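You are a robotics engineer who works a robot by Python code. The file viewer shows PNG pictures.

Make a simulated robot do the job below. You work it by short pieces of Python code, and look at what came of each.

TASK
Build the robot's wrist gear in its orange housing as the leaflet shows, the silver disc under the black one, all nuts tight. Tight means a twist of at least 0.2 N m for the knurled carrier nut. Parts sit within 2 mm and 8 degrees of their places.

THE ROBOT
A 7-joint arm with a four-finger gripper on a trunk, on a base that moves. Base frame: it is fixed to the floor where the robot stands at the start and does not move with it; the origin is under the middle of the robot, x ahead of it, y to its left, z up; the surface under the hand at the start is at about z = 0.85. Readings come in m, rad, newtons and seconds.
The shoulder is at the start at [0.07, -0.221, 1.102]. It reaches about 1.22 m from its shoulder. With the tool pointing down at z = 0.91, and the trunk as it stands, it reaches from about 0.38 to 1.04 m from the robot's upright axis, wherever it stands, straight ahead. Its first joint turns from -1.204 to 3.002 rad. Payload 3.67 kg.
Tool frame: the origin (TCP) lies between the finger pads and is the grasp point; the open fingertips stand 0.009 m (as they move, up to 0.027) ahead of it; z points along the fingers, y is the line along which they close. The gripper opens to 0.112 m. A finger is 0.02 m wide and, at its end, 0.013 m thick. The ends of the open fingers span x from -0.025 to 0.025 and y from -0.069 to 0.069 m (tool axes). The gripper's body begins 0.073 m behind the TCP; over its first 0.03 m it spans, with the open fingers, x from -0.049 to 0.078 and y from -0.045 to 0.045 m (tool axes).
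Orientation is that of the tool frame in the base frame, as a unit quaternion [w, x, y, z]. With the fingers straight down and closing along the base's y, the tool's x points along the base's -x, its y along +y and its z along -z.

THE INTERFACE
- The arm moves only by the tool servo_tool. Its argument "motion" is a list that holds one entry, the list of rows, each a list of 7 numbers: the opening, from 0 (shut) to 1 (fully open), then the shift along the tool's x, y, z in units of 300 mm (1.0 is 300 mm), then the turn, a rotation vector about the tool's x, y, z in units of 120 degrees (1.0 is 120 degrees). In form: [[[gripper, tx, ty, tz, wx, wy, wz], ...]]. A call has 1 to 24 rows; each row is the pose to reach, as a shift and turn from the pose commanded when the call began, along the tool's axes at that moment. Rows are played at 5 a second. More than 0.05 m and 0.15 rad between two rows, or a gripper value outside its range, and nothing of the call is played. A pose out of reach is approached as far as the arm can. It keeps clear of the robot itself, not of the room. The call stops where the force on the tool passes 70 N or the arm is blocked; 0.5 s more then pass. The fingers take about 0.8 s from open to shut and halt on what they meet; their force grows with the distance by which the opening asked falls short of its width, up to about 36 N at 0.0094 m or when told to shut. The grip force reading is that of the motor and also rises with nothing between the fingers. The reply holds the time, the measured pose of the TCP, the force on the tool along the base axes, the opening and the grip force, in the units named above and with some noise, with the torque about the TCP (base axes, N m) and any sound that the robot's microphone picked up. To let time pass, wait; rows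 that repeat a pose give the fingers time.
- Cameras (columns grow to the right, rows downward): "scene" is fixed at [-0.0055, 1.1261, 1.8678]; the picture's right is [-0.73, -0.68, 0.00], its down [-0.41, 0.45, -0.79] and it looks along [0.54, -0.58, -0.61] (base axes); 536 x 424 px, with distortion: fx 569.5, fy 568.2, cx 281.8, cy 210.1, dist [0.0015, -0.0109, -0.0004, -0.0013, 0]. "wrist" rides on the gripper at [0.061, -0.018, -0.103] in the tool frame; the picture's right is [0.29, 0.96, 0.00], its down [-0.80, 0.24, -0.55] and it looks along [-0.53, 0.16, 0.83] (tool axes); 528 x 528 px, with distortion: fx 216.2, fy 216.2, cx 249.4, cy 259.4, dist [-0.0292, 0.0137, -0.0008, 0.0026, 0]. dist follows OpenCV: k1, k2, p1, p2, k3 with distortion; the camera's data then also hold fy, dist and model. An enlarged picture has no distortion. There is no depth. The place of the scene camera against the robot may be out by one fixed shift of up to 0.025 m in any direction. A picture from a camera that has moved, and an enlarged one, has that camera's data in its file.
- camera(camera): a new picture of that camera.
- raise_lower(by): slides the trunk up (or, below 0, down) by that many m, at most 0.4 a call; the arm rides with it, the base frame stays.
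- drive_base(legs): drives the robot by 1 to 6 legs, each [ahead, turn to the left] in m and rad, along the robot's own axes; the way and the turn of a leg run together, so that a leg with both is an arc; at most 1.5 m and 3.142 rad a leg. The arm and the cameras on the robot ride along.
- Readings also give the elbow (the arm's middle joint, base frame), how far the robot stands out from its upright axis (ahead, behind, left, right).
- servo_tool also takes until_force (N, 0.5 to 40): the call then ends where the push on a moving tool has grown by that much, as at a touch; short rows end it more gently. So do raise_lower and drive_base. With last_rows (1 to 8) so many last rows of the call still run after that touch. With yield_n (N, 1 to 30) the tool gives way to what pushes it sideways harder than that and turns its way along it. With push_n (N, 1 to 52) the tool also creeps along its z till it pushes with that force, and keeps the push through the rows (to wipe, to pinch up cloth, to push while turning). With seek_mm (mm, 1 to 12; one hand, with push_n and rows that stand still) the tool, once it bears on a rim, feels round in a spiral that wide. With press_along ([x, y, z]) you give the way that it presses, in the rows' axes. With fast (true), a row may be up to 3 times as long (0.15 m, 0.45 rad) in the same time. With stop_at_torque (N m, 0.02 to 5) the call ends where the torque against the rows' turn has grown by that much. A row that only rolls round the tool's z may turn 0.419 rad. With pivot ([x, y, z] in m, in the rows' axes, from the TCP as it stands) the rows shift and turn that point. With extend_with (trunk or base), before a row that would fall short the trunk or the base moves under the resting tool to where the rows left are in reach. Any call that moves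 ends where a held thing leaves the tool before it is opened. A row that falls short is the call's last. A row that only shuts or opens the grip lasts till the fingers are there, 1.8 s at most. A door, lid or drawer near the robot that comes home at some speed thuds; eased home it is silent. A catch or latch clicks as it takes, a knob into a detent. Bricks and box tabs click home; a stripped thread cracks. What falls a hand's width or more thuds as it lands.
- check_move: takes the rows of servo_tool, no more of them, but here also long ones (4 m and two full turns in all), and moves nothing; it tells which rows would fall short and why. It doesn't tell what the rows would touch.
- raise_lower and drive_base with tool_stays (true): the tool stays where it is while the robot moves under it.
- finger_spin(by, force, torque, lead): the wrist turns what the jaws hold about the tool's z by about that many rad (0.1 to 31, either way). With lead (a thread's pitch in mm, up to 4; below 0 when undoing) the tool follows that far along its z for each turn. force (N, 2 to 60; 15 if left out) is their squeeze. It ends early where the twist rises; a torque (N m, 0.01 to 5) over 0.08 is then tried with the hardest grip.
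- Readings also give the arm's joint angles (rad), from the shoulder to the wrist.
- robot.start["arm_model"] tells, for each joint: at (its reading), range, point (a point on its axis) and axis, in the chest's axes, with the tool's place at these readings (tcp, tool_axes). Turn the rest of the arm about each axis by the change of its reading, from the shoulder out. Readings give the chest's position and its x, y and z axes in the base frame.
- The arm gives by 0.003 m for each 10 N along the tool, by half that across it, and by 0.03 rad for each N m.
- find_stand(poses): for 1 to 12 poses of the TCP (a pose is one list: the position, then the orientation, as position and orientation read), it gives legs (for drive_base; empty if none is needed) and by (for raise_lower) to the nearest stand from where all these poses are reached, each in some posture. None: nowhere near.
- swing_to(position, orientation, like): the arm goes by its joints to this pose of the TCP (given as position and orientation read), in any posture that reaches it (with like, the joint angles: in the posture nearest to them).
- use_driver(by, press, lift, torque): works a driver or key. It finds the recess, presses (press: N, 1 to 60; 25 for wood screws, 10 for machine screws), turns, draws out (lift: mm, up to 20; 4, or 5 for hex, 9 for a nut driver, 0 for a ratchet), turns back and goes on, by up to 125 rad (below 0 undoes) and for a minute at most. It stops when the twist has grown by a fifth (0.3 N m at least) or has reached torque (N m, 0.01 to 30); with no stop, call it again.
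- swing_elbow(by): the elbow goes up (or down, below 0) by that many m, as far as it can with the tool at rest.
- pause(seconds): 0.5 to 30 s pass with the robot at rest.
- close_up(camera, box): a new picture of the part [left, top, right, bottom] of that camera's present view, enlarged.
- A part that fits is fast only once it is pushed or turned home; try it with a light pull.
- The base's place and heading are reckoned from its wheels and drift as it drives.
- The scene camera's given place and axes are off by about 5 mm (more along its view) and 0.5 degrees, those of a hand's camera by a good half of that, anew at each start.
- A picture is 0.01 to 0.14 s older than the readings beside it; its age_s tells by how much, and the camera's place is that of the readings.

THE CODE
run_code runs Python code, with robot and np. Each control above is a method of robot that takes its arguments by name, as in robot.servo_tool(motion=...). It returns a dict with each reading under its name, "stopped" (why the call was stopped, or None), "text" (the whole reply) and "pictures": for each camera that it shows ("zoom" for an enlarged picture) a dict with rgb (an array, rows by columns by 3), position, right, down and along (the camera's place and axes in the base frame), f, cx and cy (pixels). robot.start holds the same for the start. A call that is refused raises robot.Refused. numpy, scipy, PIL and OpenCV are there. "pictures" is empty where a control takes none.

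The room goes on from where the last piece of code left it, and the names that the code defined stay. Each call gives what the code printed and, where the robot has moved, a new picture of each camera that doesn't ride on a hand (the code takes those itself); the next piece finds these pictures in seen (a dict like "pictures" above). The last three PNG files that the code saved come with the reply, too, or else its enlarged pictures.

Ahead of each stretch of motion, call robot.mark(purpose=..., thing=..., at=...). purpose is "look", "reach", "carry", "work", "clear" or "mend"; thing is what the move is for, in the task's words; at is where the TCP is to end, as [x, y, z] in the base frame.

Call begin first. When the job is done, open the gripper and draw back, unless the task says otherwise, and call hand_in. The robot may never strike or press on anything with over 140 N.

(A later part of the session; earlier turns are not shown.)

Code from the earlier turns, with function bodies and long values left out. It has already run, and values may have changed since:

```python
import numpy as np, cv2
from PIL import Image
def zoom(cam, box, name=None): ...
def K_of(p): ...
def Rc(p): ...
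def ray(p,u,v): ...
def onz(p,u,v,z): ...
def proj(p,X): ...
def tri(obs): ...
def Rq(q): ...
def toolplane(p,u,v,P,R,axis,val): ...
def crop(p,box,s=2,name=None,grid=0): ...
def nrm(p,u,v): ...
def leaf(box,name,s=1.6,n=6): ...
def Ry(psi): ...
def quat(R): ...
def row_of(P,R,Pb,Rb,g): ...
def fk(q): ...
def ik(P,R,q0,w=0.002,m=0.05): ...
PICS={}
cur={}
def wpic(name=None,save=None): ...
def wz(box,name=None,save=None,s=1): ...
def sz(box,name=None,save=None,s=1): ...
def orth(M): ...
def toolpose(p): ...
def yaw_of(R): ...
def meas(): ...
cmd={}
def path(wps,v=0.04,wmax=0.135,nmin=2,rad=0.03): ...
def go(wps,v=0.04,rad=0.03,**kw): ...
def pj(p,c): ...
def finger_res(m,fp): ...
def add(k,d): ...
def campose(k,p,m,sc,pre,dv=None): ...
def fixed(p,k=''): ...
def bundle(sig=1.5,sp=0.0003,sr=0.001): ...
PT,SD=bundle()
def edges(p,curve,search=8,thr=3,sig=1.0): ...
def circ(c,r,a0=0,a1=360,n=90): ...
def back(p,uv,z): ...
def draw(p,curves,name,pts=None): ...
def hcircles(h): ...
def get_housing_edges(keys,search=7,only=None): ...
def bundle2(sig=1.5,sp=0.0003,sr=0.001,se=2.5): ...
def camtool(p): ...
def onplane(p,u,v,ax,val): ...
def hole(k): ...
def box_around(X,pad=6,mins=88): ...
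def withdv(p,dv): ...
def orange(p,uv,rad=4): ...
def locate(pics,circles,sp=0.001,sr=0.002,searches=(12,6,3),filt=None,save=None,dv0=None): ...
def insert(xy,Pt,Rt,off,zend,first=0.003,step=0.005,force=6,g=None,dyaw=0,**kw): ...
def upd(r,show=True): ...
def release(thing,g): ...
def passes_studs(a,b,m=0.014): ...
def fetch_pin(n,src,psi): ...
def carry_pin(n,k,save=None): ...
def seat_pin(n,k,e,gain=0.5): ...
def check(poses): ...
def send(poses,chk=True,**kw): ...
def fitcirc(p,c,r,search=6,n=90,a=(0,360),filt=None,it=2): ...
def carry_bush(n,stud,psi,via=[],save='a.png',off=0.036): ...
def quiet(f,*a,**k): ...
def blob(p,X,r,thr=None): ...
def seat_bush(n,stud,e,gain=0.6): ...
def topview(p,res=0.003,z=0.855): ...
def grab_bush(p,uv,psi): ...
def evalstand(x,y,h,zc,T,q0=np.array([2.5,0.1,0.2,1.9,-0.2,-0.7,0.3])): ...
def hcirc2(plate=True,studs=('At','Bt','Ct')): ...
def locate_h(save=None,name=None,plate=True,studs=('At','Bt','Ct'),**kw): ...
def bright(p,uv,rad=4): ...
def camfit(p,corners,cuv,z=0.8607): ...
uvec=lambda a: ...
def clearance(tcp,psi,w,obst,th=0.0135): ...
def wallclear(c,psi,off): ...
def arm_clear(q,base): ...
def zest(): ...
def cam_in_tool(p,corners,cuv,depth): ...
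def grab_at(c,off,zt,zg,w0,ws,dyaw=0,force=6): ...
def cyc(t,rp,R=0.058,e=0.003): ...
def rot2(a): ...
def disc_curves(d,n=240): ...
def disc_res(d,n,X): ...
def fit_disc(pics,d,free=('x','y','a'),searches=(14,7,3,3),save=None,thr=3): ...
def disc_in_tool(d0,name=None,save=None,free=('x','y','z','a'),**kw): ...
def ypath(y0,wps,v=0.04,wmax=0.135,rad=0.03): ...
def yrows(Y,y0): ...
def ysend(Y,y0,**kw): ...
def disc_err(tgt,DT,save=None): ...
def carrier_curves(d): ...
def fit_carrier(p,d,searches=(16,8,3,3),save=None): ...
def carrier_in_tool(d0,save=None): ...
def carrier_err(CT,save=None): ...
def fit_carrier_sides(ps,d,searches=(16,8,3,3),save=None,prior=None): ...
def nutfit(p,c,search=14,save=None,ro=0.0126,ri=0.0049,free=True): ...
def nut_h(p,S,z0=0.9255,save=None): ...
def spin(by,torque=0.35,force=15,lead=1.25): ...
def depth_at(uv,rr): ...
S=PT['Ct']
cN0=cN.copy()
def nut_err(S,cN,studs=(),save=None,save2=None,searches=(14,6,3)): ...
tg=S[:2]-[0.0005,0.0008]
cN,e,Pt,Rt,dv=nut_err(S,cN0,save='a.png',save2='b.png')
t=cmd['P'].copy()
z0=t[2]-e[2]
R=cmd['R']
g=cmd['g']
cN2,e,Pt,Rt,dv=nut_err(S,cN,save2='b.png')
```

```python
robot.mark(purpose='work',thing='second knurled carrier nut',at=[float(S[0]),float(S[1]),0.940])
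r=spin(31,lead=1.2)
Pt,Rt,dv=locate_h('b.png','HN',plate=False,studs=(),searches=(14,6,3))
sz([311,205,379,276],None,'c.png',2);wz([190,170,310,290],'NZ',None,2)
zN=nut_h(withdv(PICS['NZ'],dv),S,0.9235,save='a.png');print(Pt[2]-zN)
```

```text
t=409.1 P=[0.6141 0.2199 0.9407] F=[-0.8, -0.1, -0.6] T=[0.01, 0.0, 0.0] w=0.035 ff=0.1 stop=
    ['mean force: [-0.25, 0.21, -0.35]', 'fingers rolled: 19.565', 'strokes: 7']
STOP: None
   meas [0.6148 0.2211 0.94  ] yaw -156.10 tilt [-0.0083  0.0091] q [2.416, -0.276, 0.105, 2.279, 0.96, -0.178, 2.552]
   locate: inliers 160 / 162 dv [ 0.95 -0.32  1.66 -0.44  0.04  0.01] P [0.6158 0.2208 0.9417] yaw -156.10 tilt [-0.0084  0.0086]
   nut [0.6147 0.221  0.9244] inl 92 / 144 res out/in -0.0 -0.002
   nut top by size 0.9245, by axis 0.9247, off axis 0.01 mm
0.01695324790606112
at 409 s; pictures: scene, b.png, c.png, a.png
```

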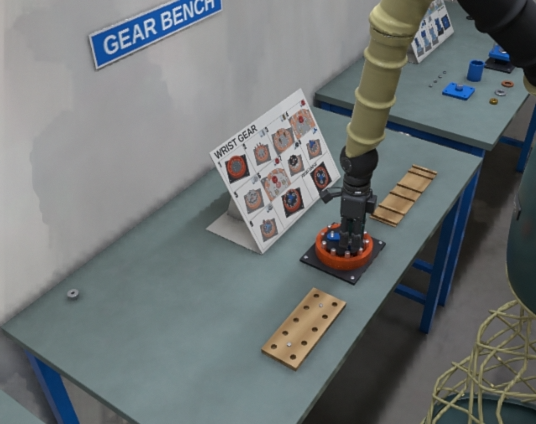

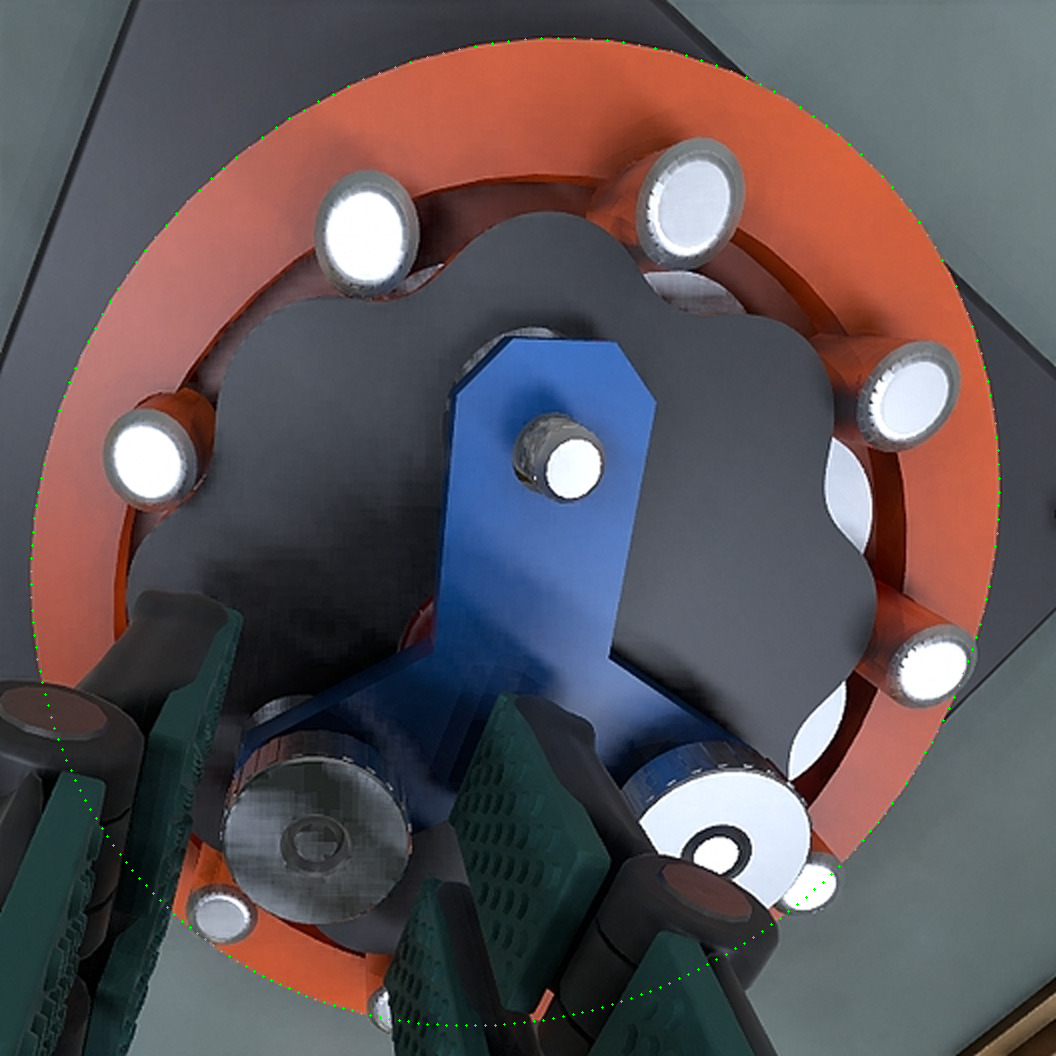

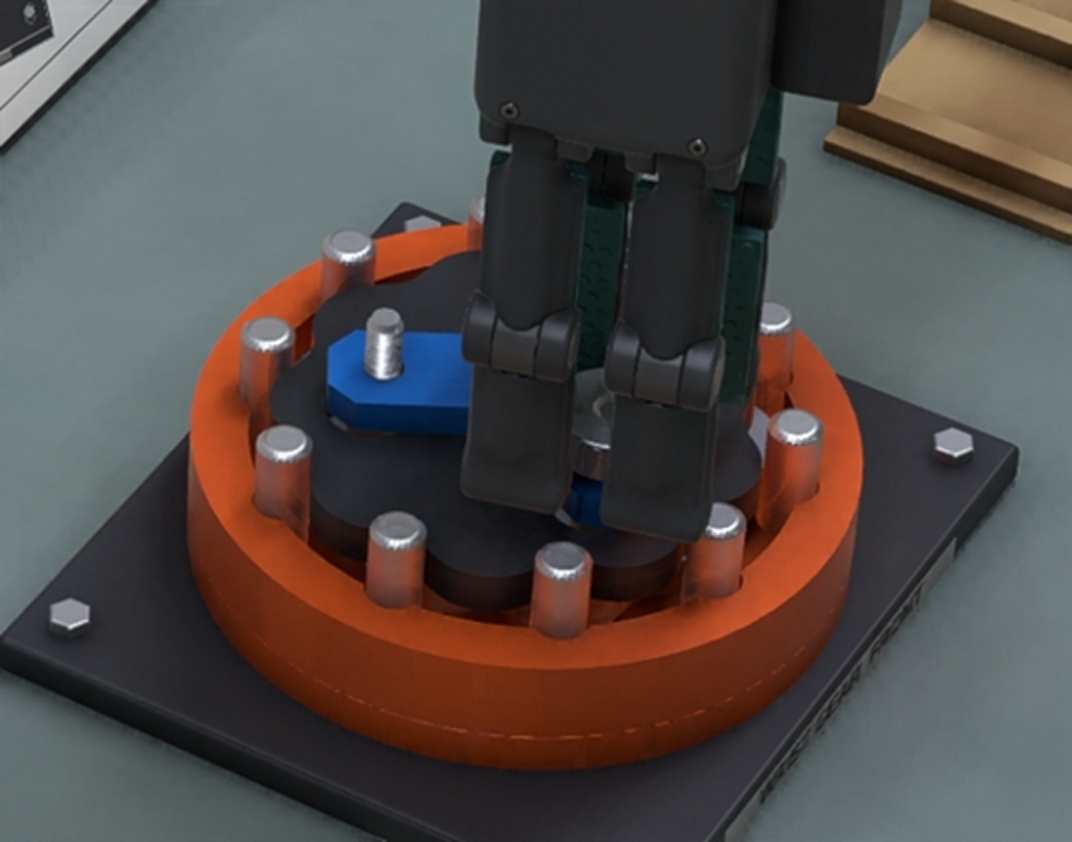

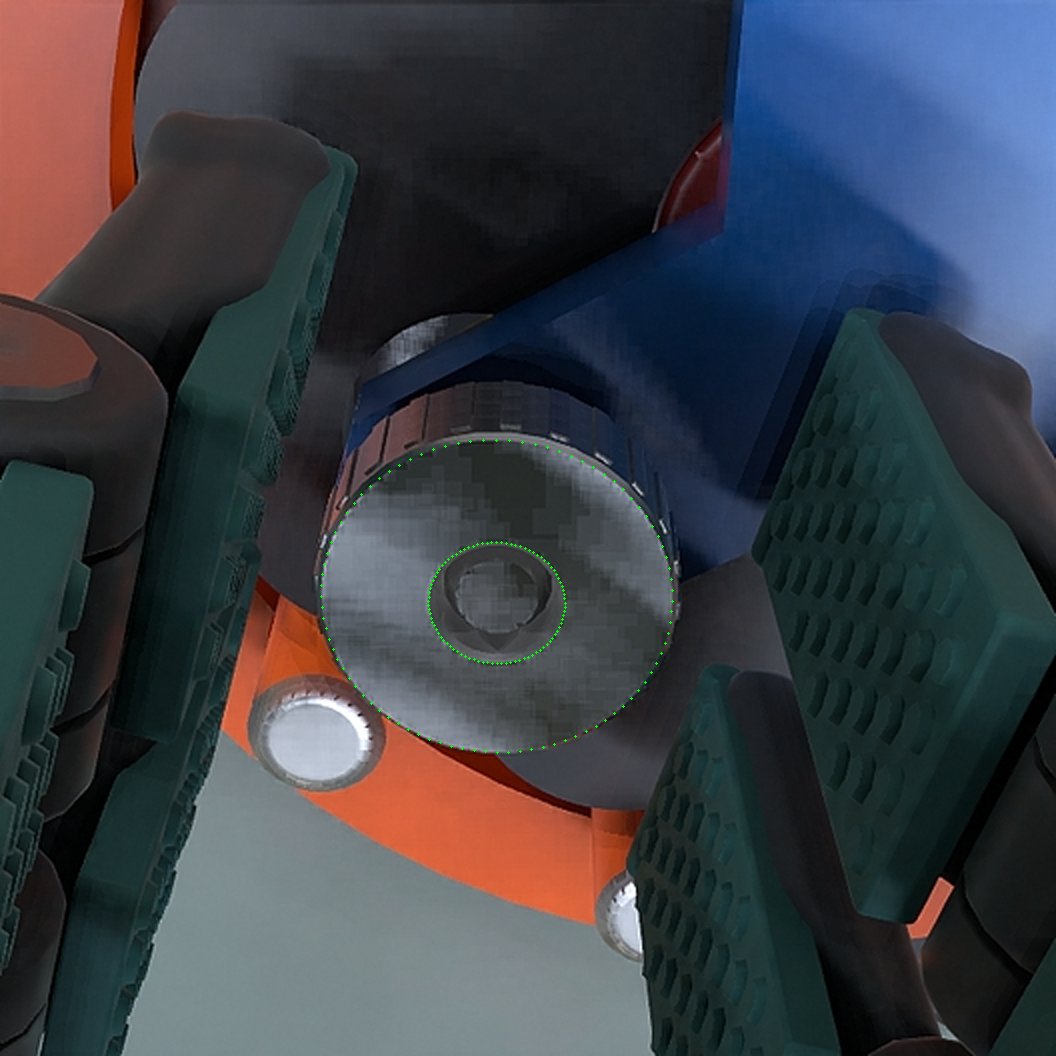

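```python
r=spin(12,lead=1.2)
Pt,Rt,dv=locate_h('b.png','HN',plate=False,studs=(),searches=(14,6,3))
sz([311,205,379,276],None,'c.png',2);wz([190,170,310,290],'NZ',None,2)
zN=nut_h(withdv(PICS['NZ'],dv),S,0.9235,save='a.png');print(Pt[2]-zN);print(r['text'])
```

```text
t=451.2 P=[0.6145 0.2212 0.9395] F=[0.4, 0.5, -0.1] T=[0.0, 0.01, -0.02] w=0.035 ff=0.1 stop=the twist at the wrist rose to the torque asked for
    ['mean force: [-0.17, 0.1, 0.07]', 'fingers rolled: 5.986', 'strokes: 5', 'stopped: the twist at the wrist rose to the torque asked for']
STOP: the twist at the wrist rose to the torque asked for
   meas [0.6158 0.2206 0.9387] yaw 23.77 tilt [-0.0139  0.0119] q [2.365, -0.012, 0.244, 2.278, -0.942, -0.178, 1.222]
   locate: inliers 145 / 149 dv [-0.91 -0.05  1.42  0.33 -0.56 -0.05] P [0.6149 0.2205 0.9402] yaw 23.77 tilt [-0.0133  0.0123]
   nut [0.6147 0.2211 0.9234] inl 151 / 176 res out/in 0.018 -0.018
   nut top by size 0.9234, by axis 0.9233, off axis 0.06 mm
0.0168592914115967
time_s: 451.2
position: [0.6145, 0.2212, 0.9395]
orientation: [-0.006, -0.207, 0.978, 0.008]
wrist_force: [0.4, 0.5, -0.1]
mean force: [-0.17, 0.1, 0.07]
wrist_torque: [0.0, 0.01, -0.02]
gripper_width: 0.035
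finger_force: 0.1
joint angles: [2.365, -0.012, 0.244, 2.278, -0.942, -0.178, 1.222]
elbow: [0.6032, 0.1049, 1.6303]
trunk travel left (down, up): [-0.731, 0.109]
robot x, y, heading: [0.1005, 0.0575, 0.52]
stands out: [0.59, 0.28, 0.3, 0.3]
chest position: [0.1004, 0.0558, 1.2829]
chest axes: [[0.8688, 0.4952, -0.0002], [-0.4952, 0.8688, 0.0002], [0.0002, -0.0001, 1.0]]
fingers rolled: 5.986
strokes: 5
stopped: the twist at the wrist rose to the torque asked for
at 451 s; pictures: scene, b.png, c.png, a.png
```

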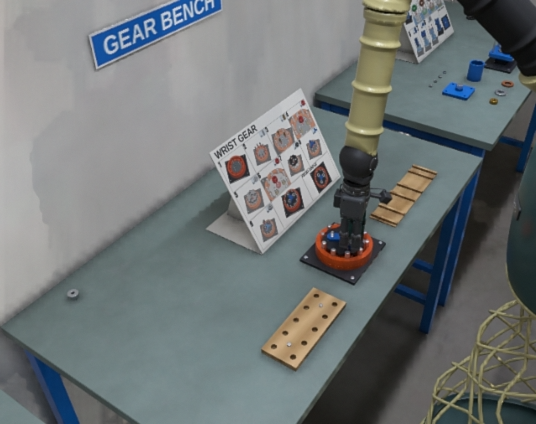

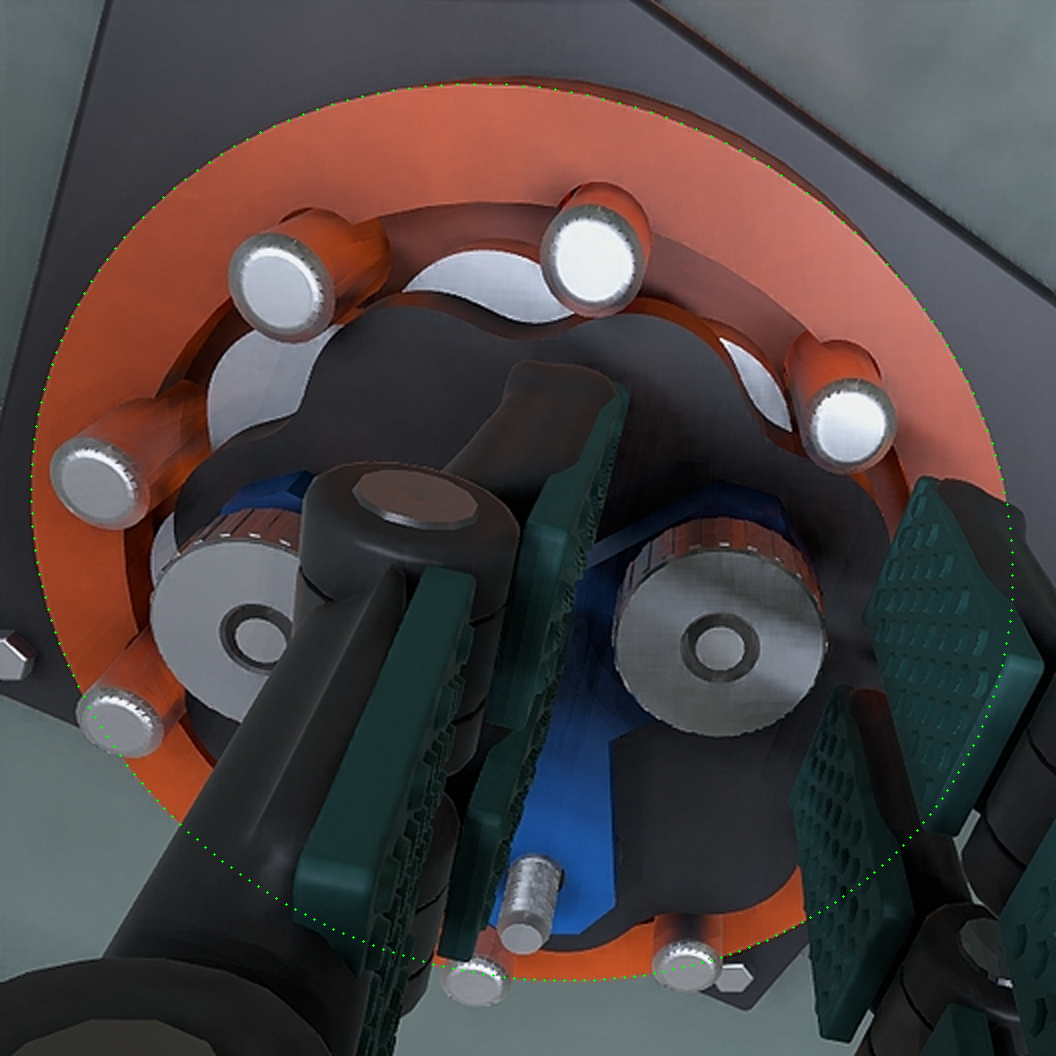

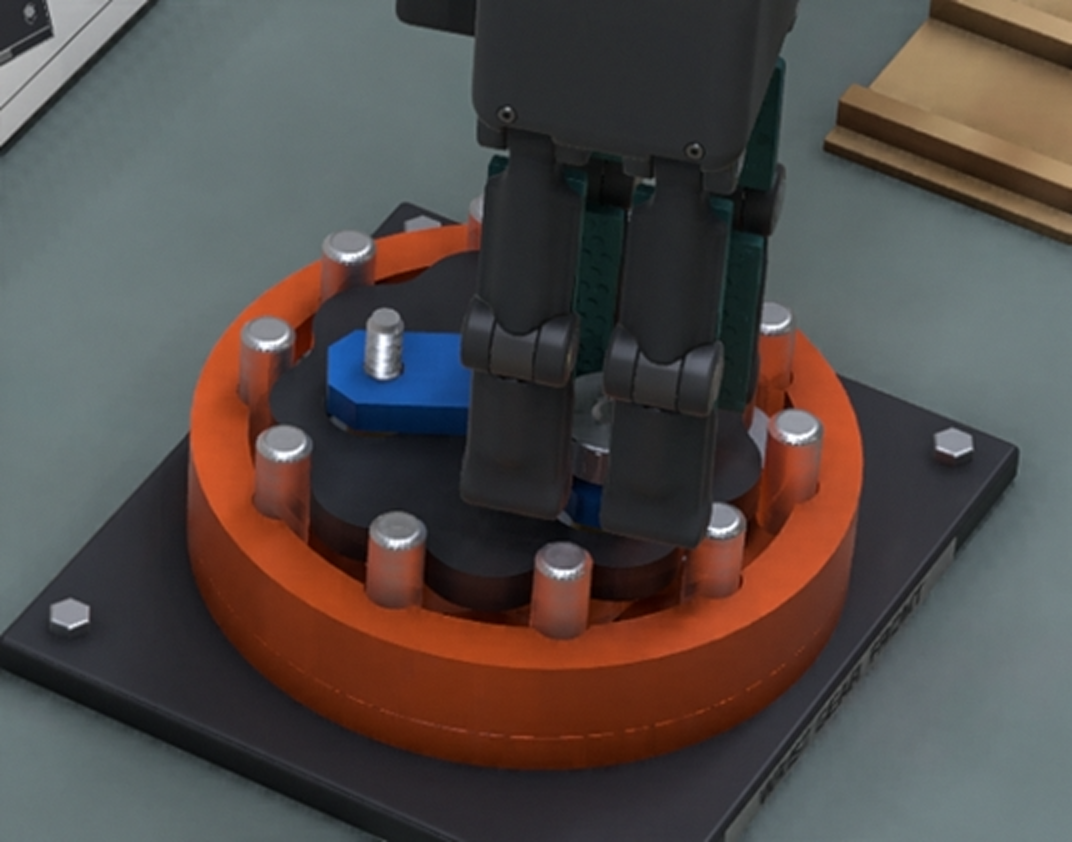

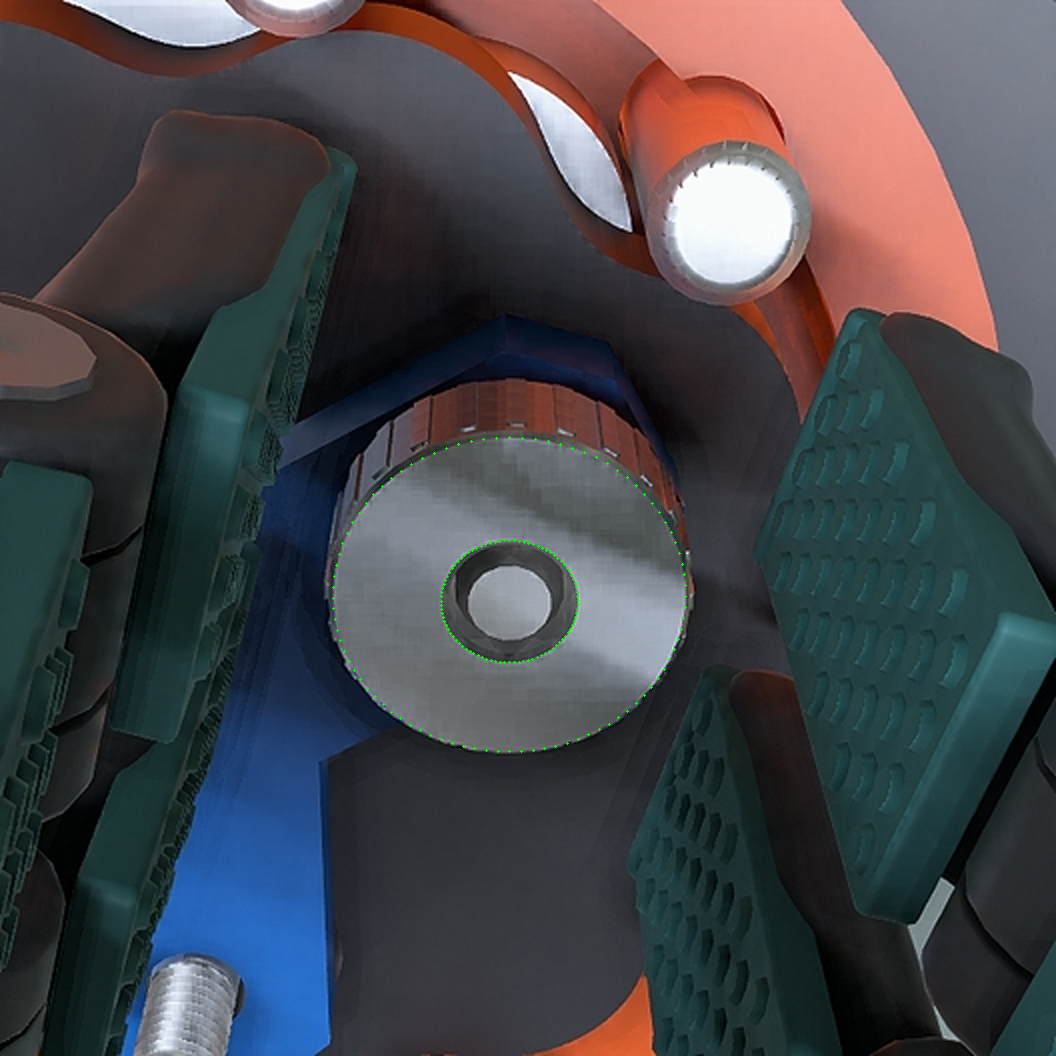

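```python
s=fixed(PICS['FN']);c0=back(s,np.array([[523.,386.]]),0.8644)[0]
NF=nutfit(s,c0,search=10,free=False);nutfit(s,c0,search=10)
nb=np.array([np.cos(np.radians(8.7)),np.sin(np.radians(8.7))])
X=back(s,np.array([[0.,172.],[120,87],[232,4]]),0.8505);print('edge',X,X[:,:2]@nb,'nut',NF[:2]@nb)
sz([0,200,160,326],'FW','a.png',2)
from scipy.spatial.transform import Rotation as Rot
def quat(R):
    q=Rot.from_matrix(R).as_quat();return [float(q[3]),*map(float,q[:3])]
poses=[[*map(float,NF[:2]),0.881,*quat(Ry(8.7))],[*map(float,NF[:2]),0.97,*quat(Ry(8.7))],[*map(float,PT['At'][:2]),0.94,*quat(Ry(65))],[*map(float,PT['At'][:2]),0.94,*quat(Ry(-80))]]
print(robot.find_stand(poses=poses)['text'])
T={'far':([*NF[:2],0.881],8.7),'far99':([*NF[:2],0.881],98.7),'A65':([*PT['At'][:2],0.94],65),'A-80':([*PT['At'][:2],0.94],-80),'Aup':([*PT['At'][:2],0.985],30)}
for st in [(0.03,0.23,90),(0.05,0.30,75),(0.05,0.36,60),(0.06,0.42,45),(0.08,0.25,98)]:
    print(st,np.array(st[:2])+rot2(st[2])@[0.07,-0.221]);evalstand(*st,1.283,T)
```

```text
nut [1.0348 0.7688 0.8644] inl 99 / 125 res out/in -0.014 -0.033
   nut [1.0069 0.7786 0.8916] inl 70 / 125 res out/in -0.0 -0.134
edge [[1.1015 0.7796 0.8505]
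 [1.1029 0.768  0.8505]
 [1.1045 0.7567 0.8505]] [1.2068 1.2063 1.2063] nut 1.1391997764163373
legs: [[0.0, 0.983], [0.5408, 0.0], [0.0, -0.983]]
by: -0.1
(0.03, 0.23, 90) [0.251 0.3  ]
  far      e=0.0000 q=[ 2.05  1.04 -0.29  0.91 -0.17 -0.91  0.46] elbow=[0.7  0.54 1.37] incl=34
  far99    e=0.0001 q=[ 2.1   1.16 -0.07  0.91 -0.51 -0.95 -0.95] elbow=[0.73 0.5  1.36] incl=32
  A65      e=0.0001 q=[ 2.59  0.79 -1.56  2.38 -1.52  0.54  0.38] elbow=[0.65 0.48 1.57] incl=59
  A-80     e=0.0001 q=[ 2.23  0.77 -1.43  2.38  1.68 -0.82 -0.19] elbow=[0.64 0.58 1.49] incl=43
  Aup      e=0.0001 q=[ 2.54  0.7  -1.61  2.4  -1.66  0.63  1.12] elbow=[0.61 0.51 1.59] incl=53
(0.05, 0.3, 75) [0.2816 0.3104]
  far      e=0.0000 q=[ 2.    0.77 -0.2   1.06 -0.14 -0.82  0.47] elbow=[0.73 0.55 1.4 ] incl=39
  far99    e=0.0000 q=[ 2.01  0.91  0.05  1.06 -0.52 -0.87 -0.91] elbow=[0.76 0.5  1.39] incl=36
  A65      e=0.0001 q=[ 2.96  0.73 -1.45  2.44 -1.21  0.11 -0.1 ] elbow=[0.66 0.28 1.64] incl=84
  A-80     e=0.0006 q=[ 2.96  0.73 -1.45  2.44 -1.19  0.11  2.41] elbow=[0.66 0.28 1.64] incl=84
  Aup      e=0.0001 q=[ 2.61  0.57 -1.41  2.46 -1.64  0.45  1.01] elbow=[0.64 0.44 1.64] incl=64
(0.05, 0.36, 60) [0.2764 0.3101]
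  far      e=0.0000 q=[ 1.91  0.53 -0.07  1.04 -0.14 -0.83  0.47] elbow=[0.72 0.55 1.4 ] incl=38
  far99    e=0.0000 q=[ 1.9   0.66  0.18  1.04 -0.5  -0.88 -0.92] elbow=[0.75 0.5  1.38] incl=36
  A65      e=0.0000 q=[ 2.82  0.68 -1.14  2.43 -0.93  0.05 -0.39] elbow=[0.65 0.25 1.64] incl=87
  A-80     e=0.0000 q=[ 2.87  0.7  -1.15  2.43  0.33  0.03  0.86] elbow=[0.65 0.23 1.64] incl=87
  Aup      e=0.0001 q=[ 2.96  0.6  -1.19  2.45 -0.55 -0.07 -0.19] elbow=[0.6  0.23 1.68] incl=82
(0.06, 0.42, 45) [0.2658 0.3132]
  far      e=0.0000 q=[ 1.86  0.29  0.03  1.   -0.15 -0.85  0.46] elbow=[0.72 0.55 1.39] incl=37
  far99    e=0.0000 q=[ 1.84  0.42  0.28  1.   -0.49 -0.89 -0.95] elbow=[0.74 0.5  1.38] incl=35
  A65      e=0.0003 q=[ 2.78  0.68 -0.85  2.4  -1.62 -0.12  0.25] elbow=[0.62 0.18 1.64] incl=82
  A-80     e=0.0000 q=[ 2.68  0.6  -0.84  2.4   0.34  0.01  0.85] elbow=[0.64 0.24 1.64] incl=86
  Aup      e=0.0000 q=[ 2.81  0.55 -0.89  2.43 -0.6  -0.1  -0.14] elbow=[0.59 0.22 1.68] incl=80
(0.08, 0.25, 98) [0.2891 0.3501]
  far      e=0.0000 q=[ 2.39  1.08 -0.72  1.17 -0.05 -0.75  0.39] elbow=[0.73 0.59 1.43] incl=43
  far99    e=0.0000 q=[ 2.62  1.19 -0.68  1.17 -0.45 -0.79 -0.95] elbow=[0.76 0.53 1.42] incl=41
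  A65      e=0.0001 q=[ 2.35  0.97 -1.66  2.43 -1.4   0.88  0.23] elbow=[0.71 0.6  1.47] incl=40
  A-80     e=0.0002 q=[ 2.96  0.87 -1.97  2.43 -1.43  0.49  2.67] elbow=[0.7  0.45 1.59] incl=62
  Aup      e=0.0001 q=[ 2.57  0.86 -1.86  2.46 -1.55  0.77  0.9 ] elbow=[0.68 0.57 1.55] incl=46
at 451 s; pictures: scene, a.png
```

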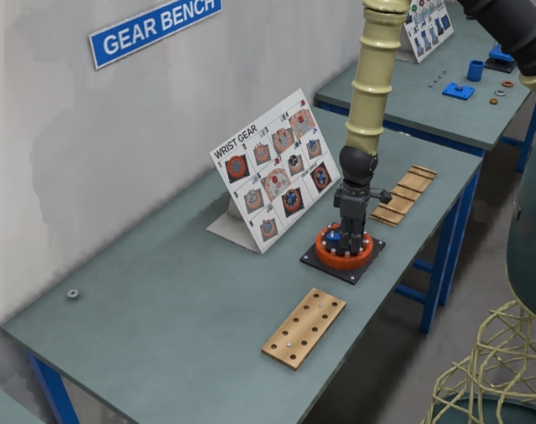

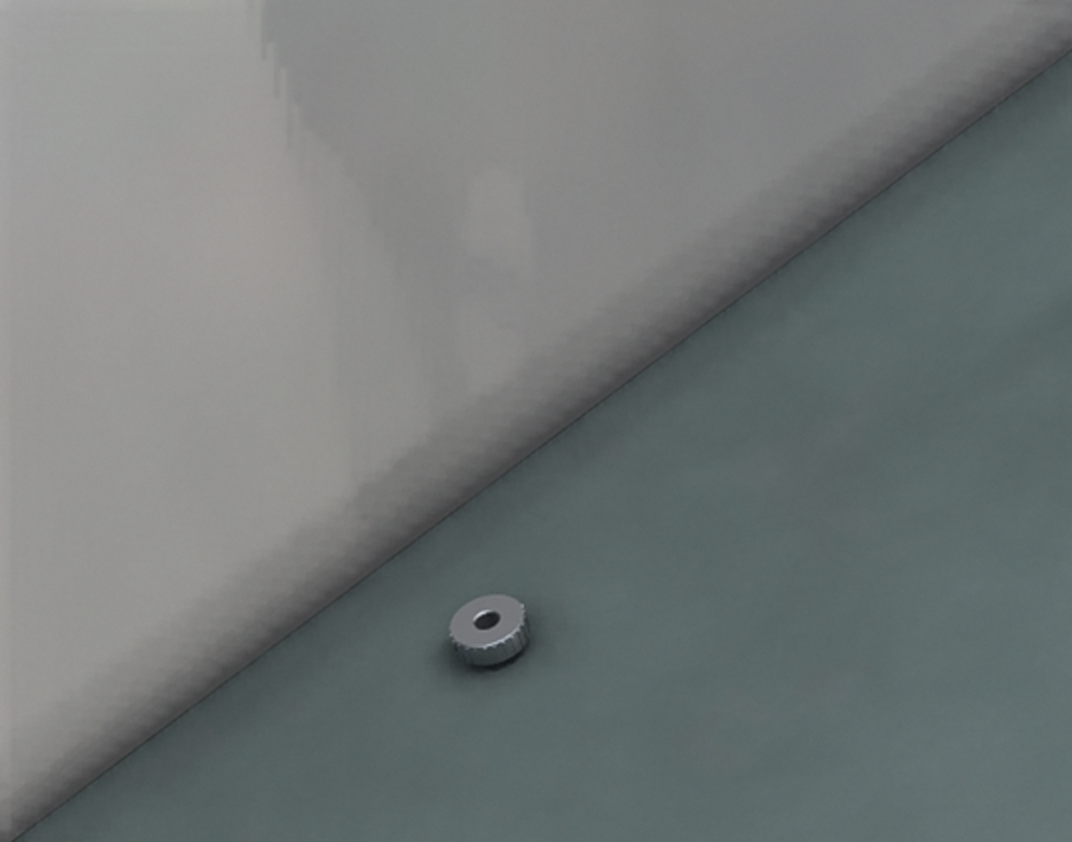

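```python
p=wpic('W20');Image.fromarray(p['rgb']).resize((1056,1056),Image.LANCZOS).save('a.png')
s=sz([268,212,536,424],'SF',None,2);s=fixed(s)
def foot(x,y,r=0.3):return circ([x,y,0.0],r)[:,0]
draw(s,[foot(0.1005,0.0575),foot(0.064,0.465),foot(0.064,0.465,0.41)],'b.png')
H=[0.80,0.56,1.0]
q=np.array(cur['r']['joint angles'])
for st in [(0.1005,0.0575,29.8),(0.1005,0.0575,60),(0.1005,0.0575,95),(0.083,0.26,95),(0.064,0.465,95),(0.064,0.465,70),(0.064,0.465,45)]:
    print(st,end='');evalstand(*st,1.283,{'H':(H,8.7)},q0=q)
evalstand(0.064,0.465,45,1.283,T)
for k in ('W1','W2','W3','W10','W11','W12','W13','W14','W15','W16','W17'):print(k,np.round(PICS[k]['position'],2),np.round(PICS[k]['along'],2))
```

```text
(0.1005, 0.0575, 29.8)  H        e=0.0000 q=[ 2.05 -0.09  0.54  1.27 -0.57 -0.91  1.08] elbow=[0.65 0.19 1.49] incl=34
(0.1005, 0.0575, 60)  H        e=0.0000 q=[ 2.28  0.42  0.16  1.66 -0.62 -0.71  1.17] elbow=[0.7  0.24 1.57] incl=46
(0.1005, 0.0575, 95)  H        e=0.0000 q=[ 2.84  0.77 -0.74  1.9  -0.58 -0.54  1.04] elbow=[0.68 0.31 1.62] incl=55
(0.083, 0.26, 95)  H        e=0.0001 q=[ 2.96  0.66 -1.18  2.13 -0.18 -0.33  0.41] elbow=[0.63 0.46 1.66] incl=67
(0.064, 0.465, 95)  H        e=0.0001 q=[ 2.3   0.68 -1.53  2.19 -1.79  0.84  1.88] elbow=[0.61 0.87 1.54] incl=41
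(0.064, 0.465, 70)  H        e=0.0000 q=[ 2.96  0.68 -0.9   2.2  -0.74 -0.37  0.73] elbow=[0.65 0.42 1.66] incl=66
(0.064, 0.465, 45)  H        e=0.0000 q=[ 2.57  0.56 -0.16  2.08 -0.83 -0.5   0.94] elbow=[0.66 0.35 1.63] incl=58
  far      e=0.0000 q=[ 1.92  0.33  0.    1.12 -0.16 -0.79  0.43] elbow=[0.73 0.57 1.42] incl=41
  far99    e=0.0000 q=[ 1.9   0.48  0.25  1.12 -0.54 -0.84 -0.94] elbow=[0.75 0.51 1.4 ] incl=38
  A65      e=0.0000 q=[ 2.76  0.65 -0.96  2.39 -0.97 -0.02 -0.48] elbow=[0.63 0.24 1.64] incl=85
  A-80     e=0.0000 q=[ 2.74  0.64 -0.96  2.39  0.3  -0.01  0.79] elbow=[0.63 0.24 1.64] incl=85
  Aup      e=0.0000 q=[ 2.88  0.59 -1.01  2.41 -0.64 -0.12 -0.21] elbow=[0.58 0.22 1.68] incl=79
W1 [0.68 0.06 1.33] [ 0.38  0.4  -0.83]
W2 [0.59 0.2  1.16] [ 0.5   0.24 -0.83]
W3 [0.53 0.36 1.04] [ 0.5   0.24 -0.83]
W10 [0.58 0.54 1.  ] [-0.55  0.1  -0.83]
W11 [0.73 0.25 1.05] [-0.55  0.1  -0.83]
W12 [0.7  0.34 0.99] [-0.53  0.14 -0.83]
W13 [ 0.8  -0.36  1.02] [ 0.51  0.2  -0.84]
W14 [ 0.98 -0.19  1.02] [ 0.49  0.25 -0.83]
W15 [ 0.98 -0.16  0.99] [ 0.55  0.03 -0.84]
W16 [0.67 0.24 1.22] [ 0.41  0.37 -0.83]
W17 [1.03 0.18 1.27] [ 0.52  0.16 -0.84]
at 451 s; pictures: a.png, b.png
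```

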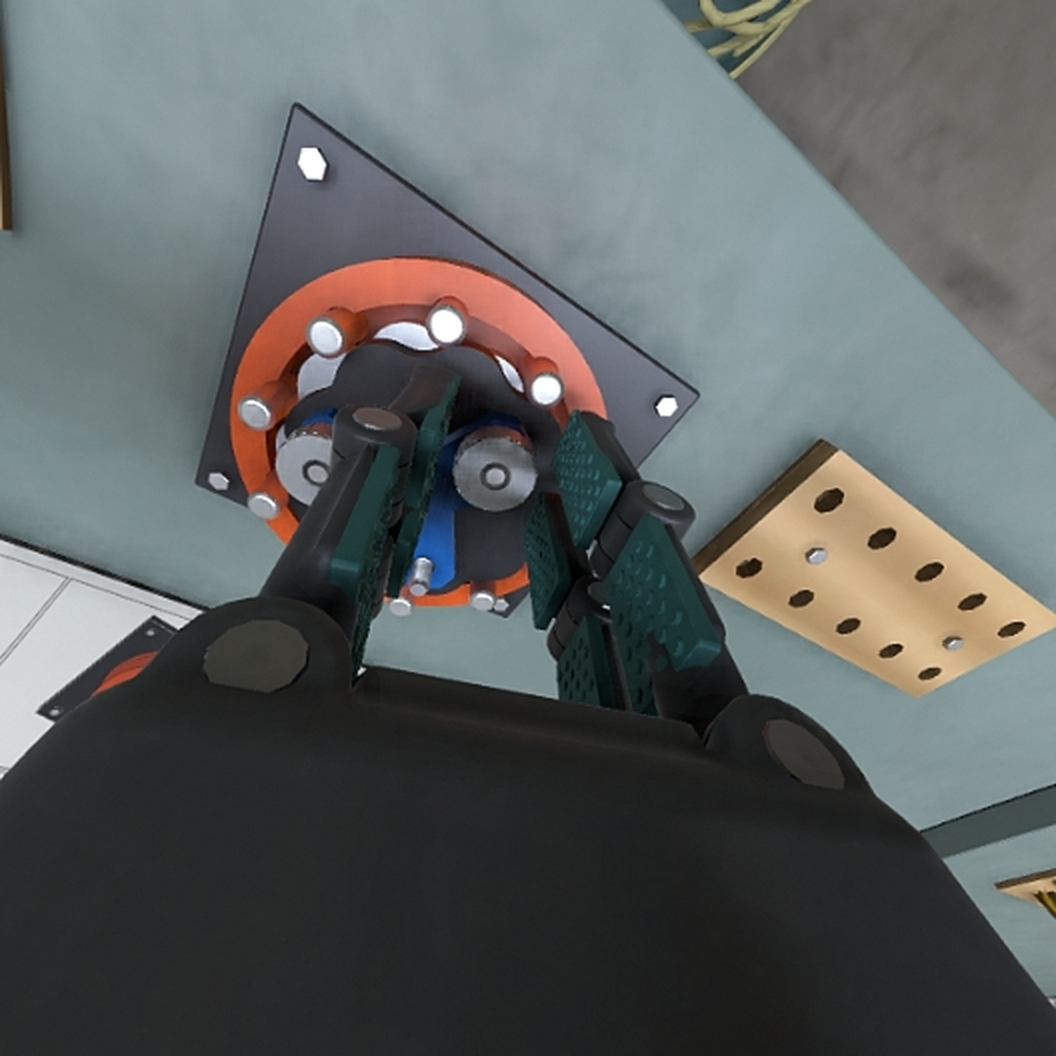

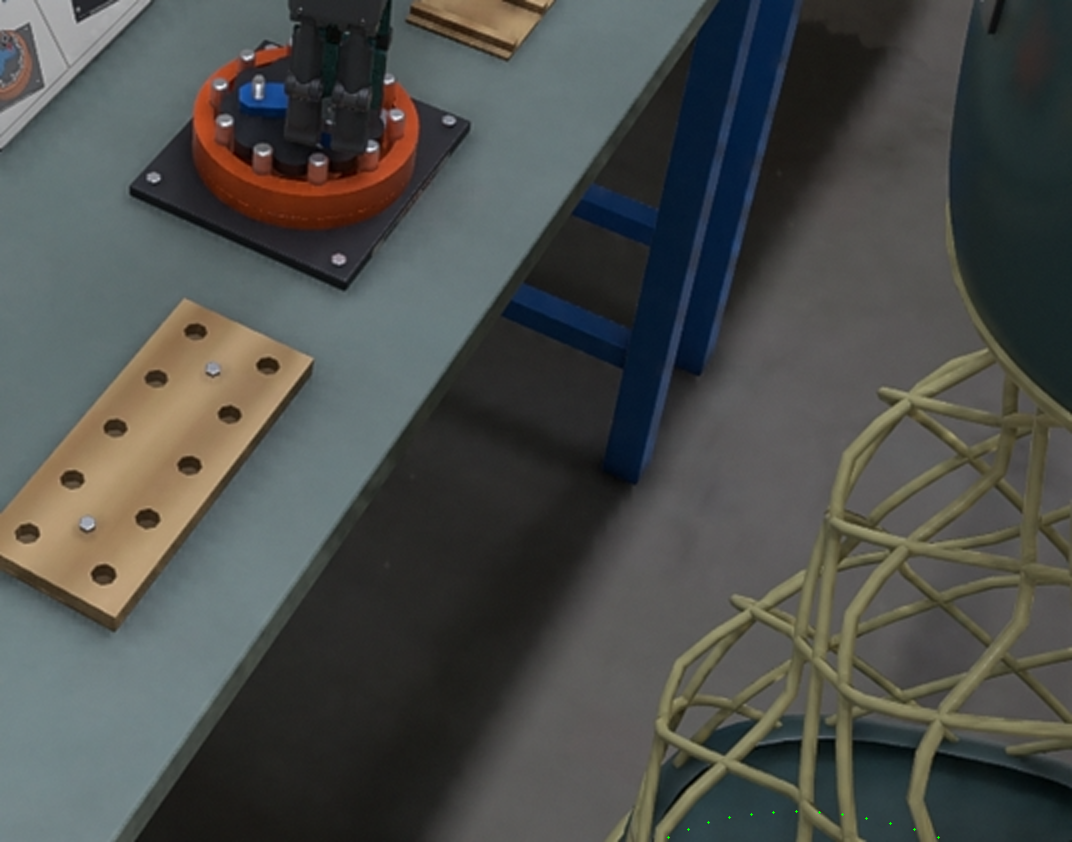

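```python
p=PICS['W10']
draw(p,[foot(0.1005,0.0575),foot(0.064,0.465),foot(0.064,0.465,0.41)],'a.png')
Image.open('a.png').resize((1056,1056),Image.LANCZOS).save('a.png')
```

```text
at 451 s; pictures: a.png
```

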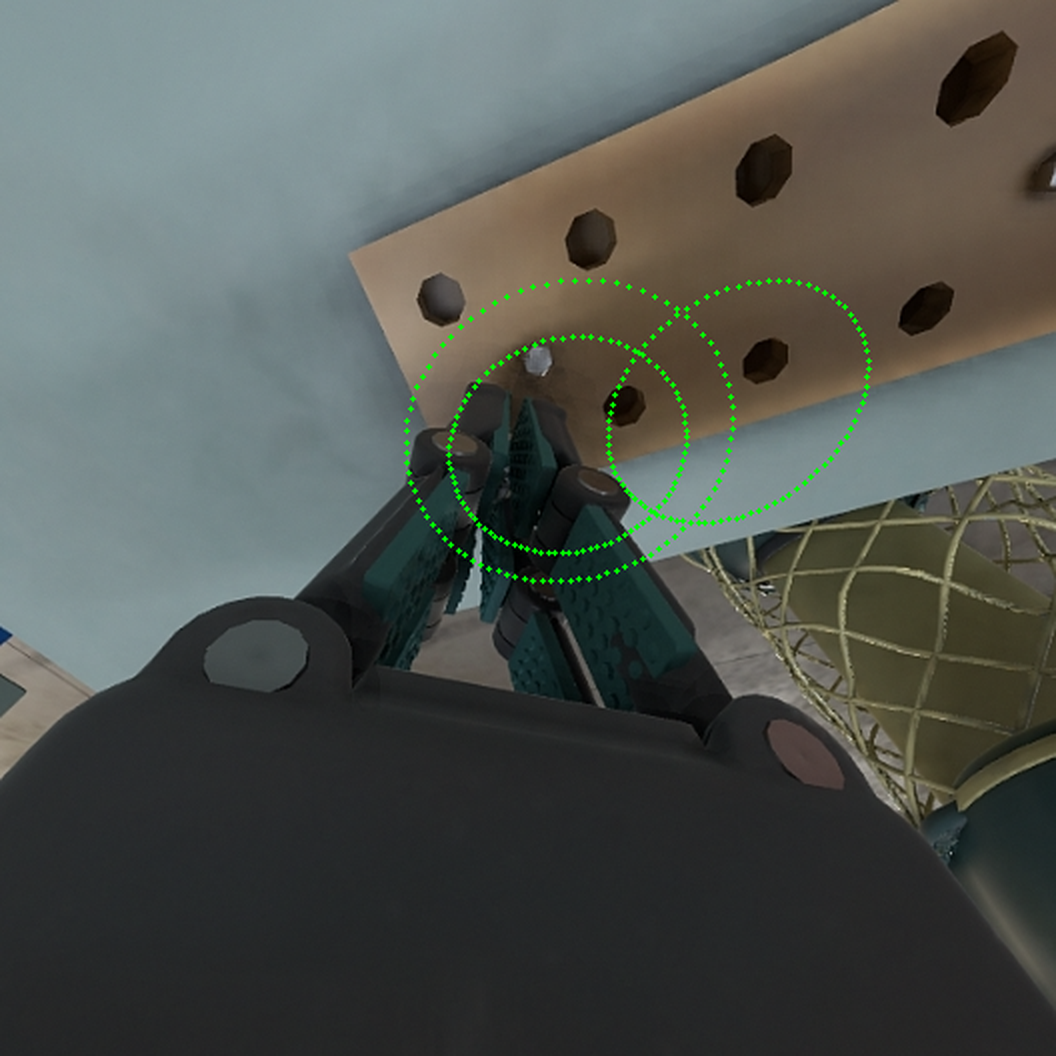

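```python
for k,f in (('W1','a.png'),('W16','b.png'),('W20','c.png')):
    draw(PICS[k],[foot(0.1005,0.0575),foot(0.064,0.465)],f)
```

```text
at 451 s; pictures: a.png, b.png, c.png
```

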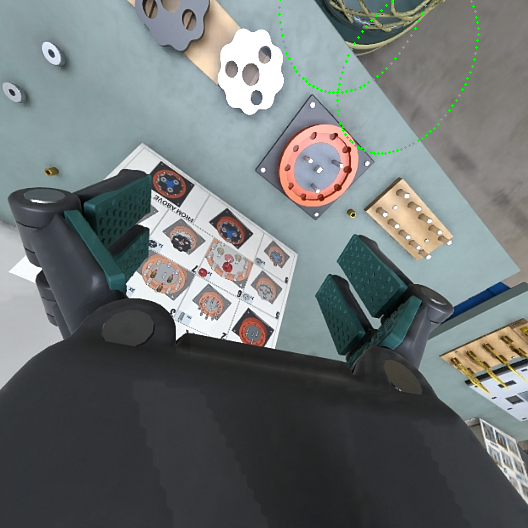

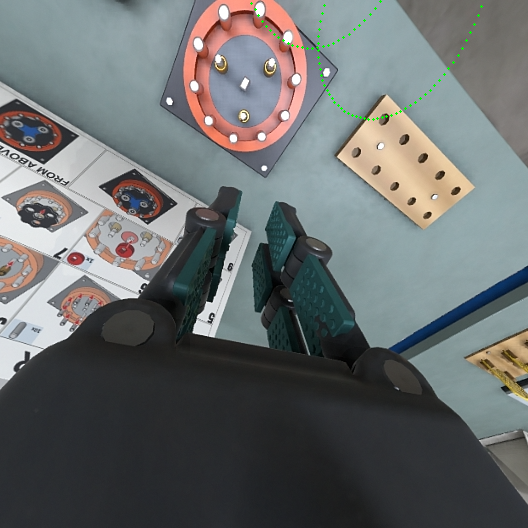

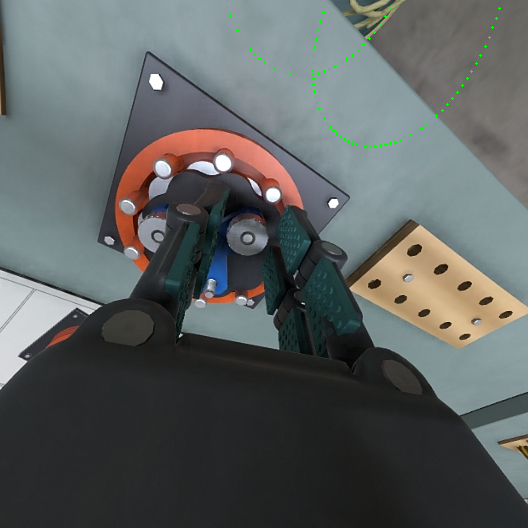

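```python
def simdrive(H,psi,legs,st=(0.1005,0.0575,0.52),q=np.array([2.05,-0.09,0.54,1.27,-0.57,-0.91,1.08]),zc=1.283,every=4):
    x,y,h=st;n=0
    for L,A in legs:
        m=12
        for i in range(m):
            h+=A/m/2;x+=L/m*np.cos(h);y+=L/m*np.sin(h);h+=A/m/2
            Rb=Rot.from_euler('z',h).as_matrix();o=np.array([x,y,zc])
            q2,e=ik(Rb.T@(np.array(H)-o),Rb.T@Ry(psi),q,m=0.03);dq=abs(q2-q).max();q=q2;n+=1
            if n%every==0 or e>0.002 or dq>0.3:print(f'  ({x:.3f},{y:.3f},{np.degrees(h):.0f}) e={e:.4f} dq={dq:.2f} q={np.round(q,2)} elbow={np.round((fk(q)[2]@Rb.T+o)[3],2)}')
    return x,y,h,q
for H in ([0.80,0.56,1.0],[0.80,0.64,1.0]):
    print(H);x,y,h,q=simdrive(H,8.7,[[0,1.15],[0.40,0],[0,-0.88]])
evalstand(x,y,np.degrees(h),1.283,T)
print(robot.check_move(motion=[[row_of(np.array([0.80,0.64,1.0]),Ry(8.7),cur['mP'],cur['mR'],0.3)]])['text'])
```

```text
[0.8, 0.56, 1.0]
  (0.101,0.058,52) e=0.0000 dq=0.09 q=[ 2.2   0.28  0.28  1.57 -0.59 -0.75  1.15] elbow=[0.69 0.23 1.55]
  (0.101,0.058,74) e=0.0000 dq=0.12 q=[ 2.45  0.6  -0.12  1.78 -0.64 -0.64  1.17] elbow=[0.7  0.26 1.59]
  (0.101,0.058,96) e=0.0000 dq=0.18 q=[ 2.88  0.79 -0.76  1.91 -0.64 -0.56  1.08] elbow=[0.69 0.3  1.61]
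  (0.087,0.190,96) e=0.0000 dq=0.15 q=[ 2.94  0.69 -1.05  2.07 -0.35 -0.39  0.67] elbow=[0.64 0.41 1.65]
  (0.074,0.323,96) e=0.0000 dq=0.20 q=[ 2.94  0.65 -1.34  2.16  0.2  -0.32 -0.06] elbow=[0.62 0.54 1.67]
  (0.061,0.456,96) e=0.0000 dq=0.15 q=[ 2.94  0.68 -1.63  2.18  0.7  -0.38 -0.76] elbow=[0.62 0.66 1.66]
  (0.061,0.456,79) e=0.0000 dq=0.11 q=[ 2.68  0.53 -1.14  2.2   0.69 -0.35 -0.63] elbow=[0.62 0.63 1.66]
  (0.061,0.456,62) e=0.0000 dq=0.09 q=[ 2.49  0.3  -0.76  2.16  0.7  -0.39 -0.51] elbow=[0.6  0.61 1.66]
  (0.061,0.456,45) e=0.0000 dq=0.07 q=[ 2.38  0.03 -0.48  2.07  0.71 -0.47 -0.4 ] elbow=[0.56 0.6  1.64]
[0.8, 0.64, 1.0]
  (0.101,0.058,52) e=0.0000 dq=0.10 q=[ 2.1   0.21  0.36  1.36 -0.56 -0.86  1.14] elbow=[0.68 0.28 1.51]
  (0.101,0.058,74) e=0.0000 dq=0.10 q=[ 2.33  0.58  0.01  1.61 -0.61 -0.73  1.18] elbow=[0.7  0.31 1.56]
  (0.101,0.058,96) e=0.0000 dq=0.18 q=[ 2.75  0.82 -0.58  1.76 -0.63 -0.65  1.13] elbow=[0.69 0.34 1.59]
  (0.087,0.190,96) e=0.0000 dq=0.09 q=[ 2.94  0.77 -0.88  1.96 -0.6  -0.51  0.98] elbow=[0.67 0.41 1.63]
  (0.074,0.323,96) e=0.0000 dq=0.17 q=[ 2.94  0.67 -1.17  2.1  -0.14 -0.35  0.39] elbow=[0.63 0.54 1.66]
  (0.061,0.456,96) e=0.0000 dq=0.18 q=[ 2.94  0.66 -1.46  2.16  0.42 -0.34 -0.36] elbow=[0.61 0.66 1.66]
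  (0.061,0.456,79) e=0.0000 dq=0.11 q=[ 2.67  0.51 -0.98  2.16  0.42 -0.34 -0.23] elbow=[0.61 0.64 1.66]
  (0.061,0.456,62) e=0.0000 dq=0.08 q=[ 2.48  0.29 -0.61  2.1   0.45 -0.38 -0.14] elbow=[0.59 0.62 1.65]
  (0.061,0.456,45) e=0.0000 dq=0.06 q=[ 2.38  0.04 -0.33  1.98  0.47 -0.47 -0.05] elbow=[0.56 0.6  1.64]
  far      e=0.0000 q=[ 1.9   0.33  0.01  1.09 -0.16 -0.8   0.43] elbow=[0.72 0.57 1.41] incl=40
  far99    e=0.0000 q=[ 1.88  0.47  0.26  1.09 -0.53 -0.85 -0.94] elbow=[0.75 0.51 1.39] incl=37
  A65      e=0.0000 q=[ 2.75  0.65 -0.94  2.39 -0.96 -0.02 -0.47] elbow=[0.63 0.24 1.64] incl=85
  A-80     e=0.0000 q=[ 2.73  0.64 -0.94  2.39  0.31 -0.01  0.8 ] elbow=[0.63 0.24 1.64] incl=85
  Aup      e=0.0000 q=[ 2.87  0.58 -0.99  2.41 -0.63 -0.12 -0.2 ] elbow=[0.58 0.22 1.68] incl=79
every row is in reach
at 451 s; pictures: scene
```

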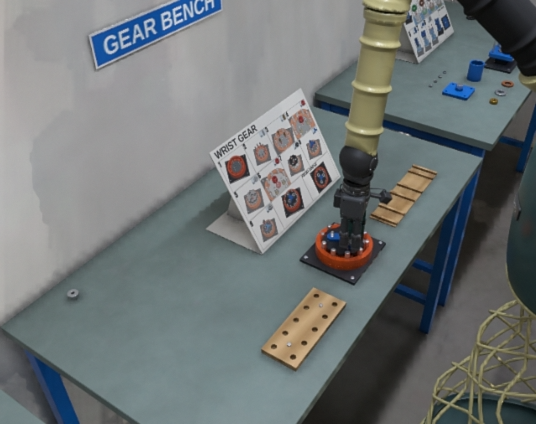

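```python
cmd['P']=(cur['P']+cur['mP'])/2;cmd['R']=cur['mR'].copy();cmd['g']=0.035
robot.mark(purpose='reach',thing='third knurled carrier nut',at=[float(NF[0]),float(NF[1]),0.881])
r=go([(np.r_[cmd['P'][:2],0.99],cmd['R'],0.035),([0.82,0.60,1.0],Ry(8.7),0.044)],v=0.042,rad=0.04)
wpic('W21','a.png')
r=upd(robot.drive_base(legs=[[0,1.15],[0.40,0],[0,-0.88]],tool_stays=True));print(r['text'])
cur['mP'],cur['mR']=meas();print(cur['mP'],yaw_of(cur['mR']),cur['mR'][:2,2])
wpic('W22','b.png');
```

```text
t=454.7 P=[0.8204 0.5994 1.0005] F=[-0.5, 0.0, -0.1] T=[-0.02, -0.02, 0.02] w=0.0441 ff=0.1 stop=
   meas [0.82   0.6001 0.9993] yaw 8.66 tilt [-0.0054 -0.0001] | cmd [0.82 0.6  1.  ] q [1.96, -0.117, 0.59, 1.091, -0.592, -1.014, 1.059]
t=480.1 P=[0.8303 0.5858 1.0012] F=[0.7, 0.0, -0.4] T=[0.01, 0.02, 0.0] w=0.0441 ff=0.1 stop=
time_s: 480.1
position: [0.8303, 0.5858, 1.0012]
orientation: [-0.003, -0.064, 0.998, 0.0]
wrist_force: [0.7, 0.0, -0.4]
wrist_torque: [0.01, 0.02, 0.0]
gripper_width: 0.0441
finger_force: 0.1
joint angles: [2.377, 0.072, -0.417, 1.979, 0.525, -0.485, -0.176]
elbow: [0.5782, 0.5823, 1.6339]
trunk travel left (down, up): [-0.731, 0.109]
robot x, y, heading: [0.0636, 0.4575, 0.779]
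stands out: [0.705, 0.28, 0.3, 0.516]
chest position: [0.0659, 0.4562, 1.2829]
chest axes: [[0.711, 0.7032, -0.0006], [-0.7032, 0.711, 0.0], [0.0004, 0.0005, 1.0]]
[0.8306 0.586  1.0003] 7.288177247383903 [-0.0043 -0.0001]
at 480 s; pictures: scene, a.png, b.png
```

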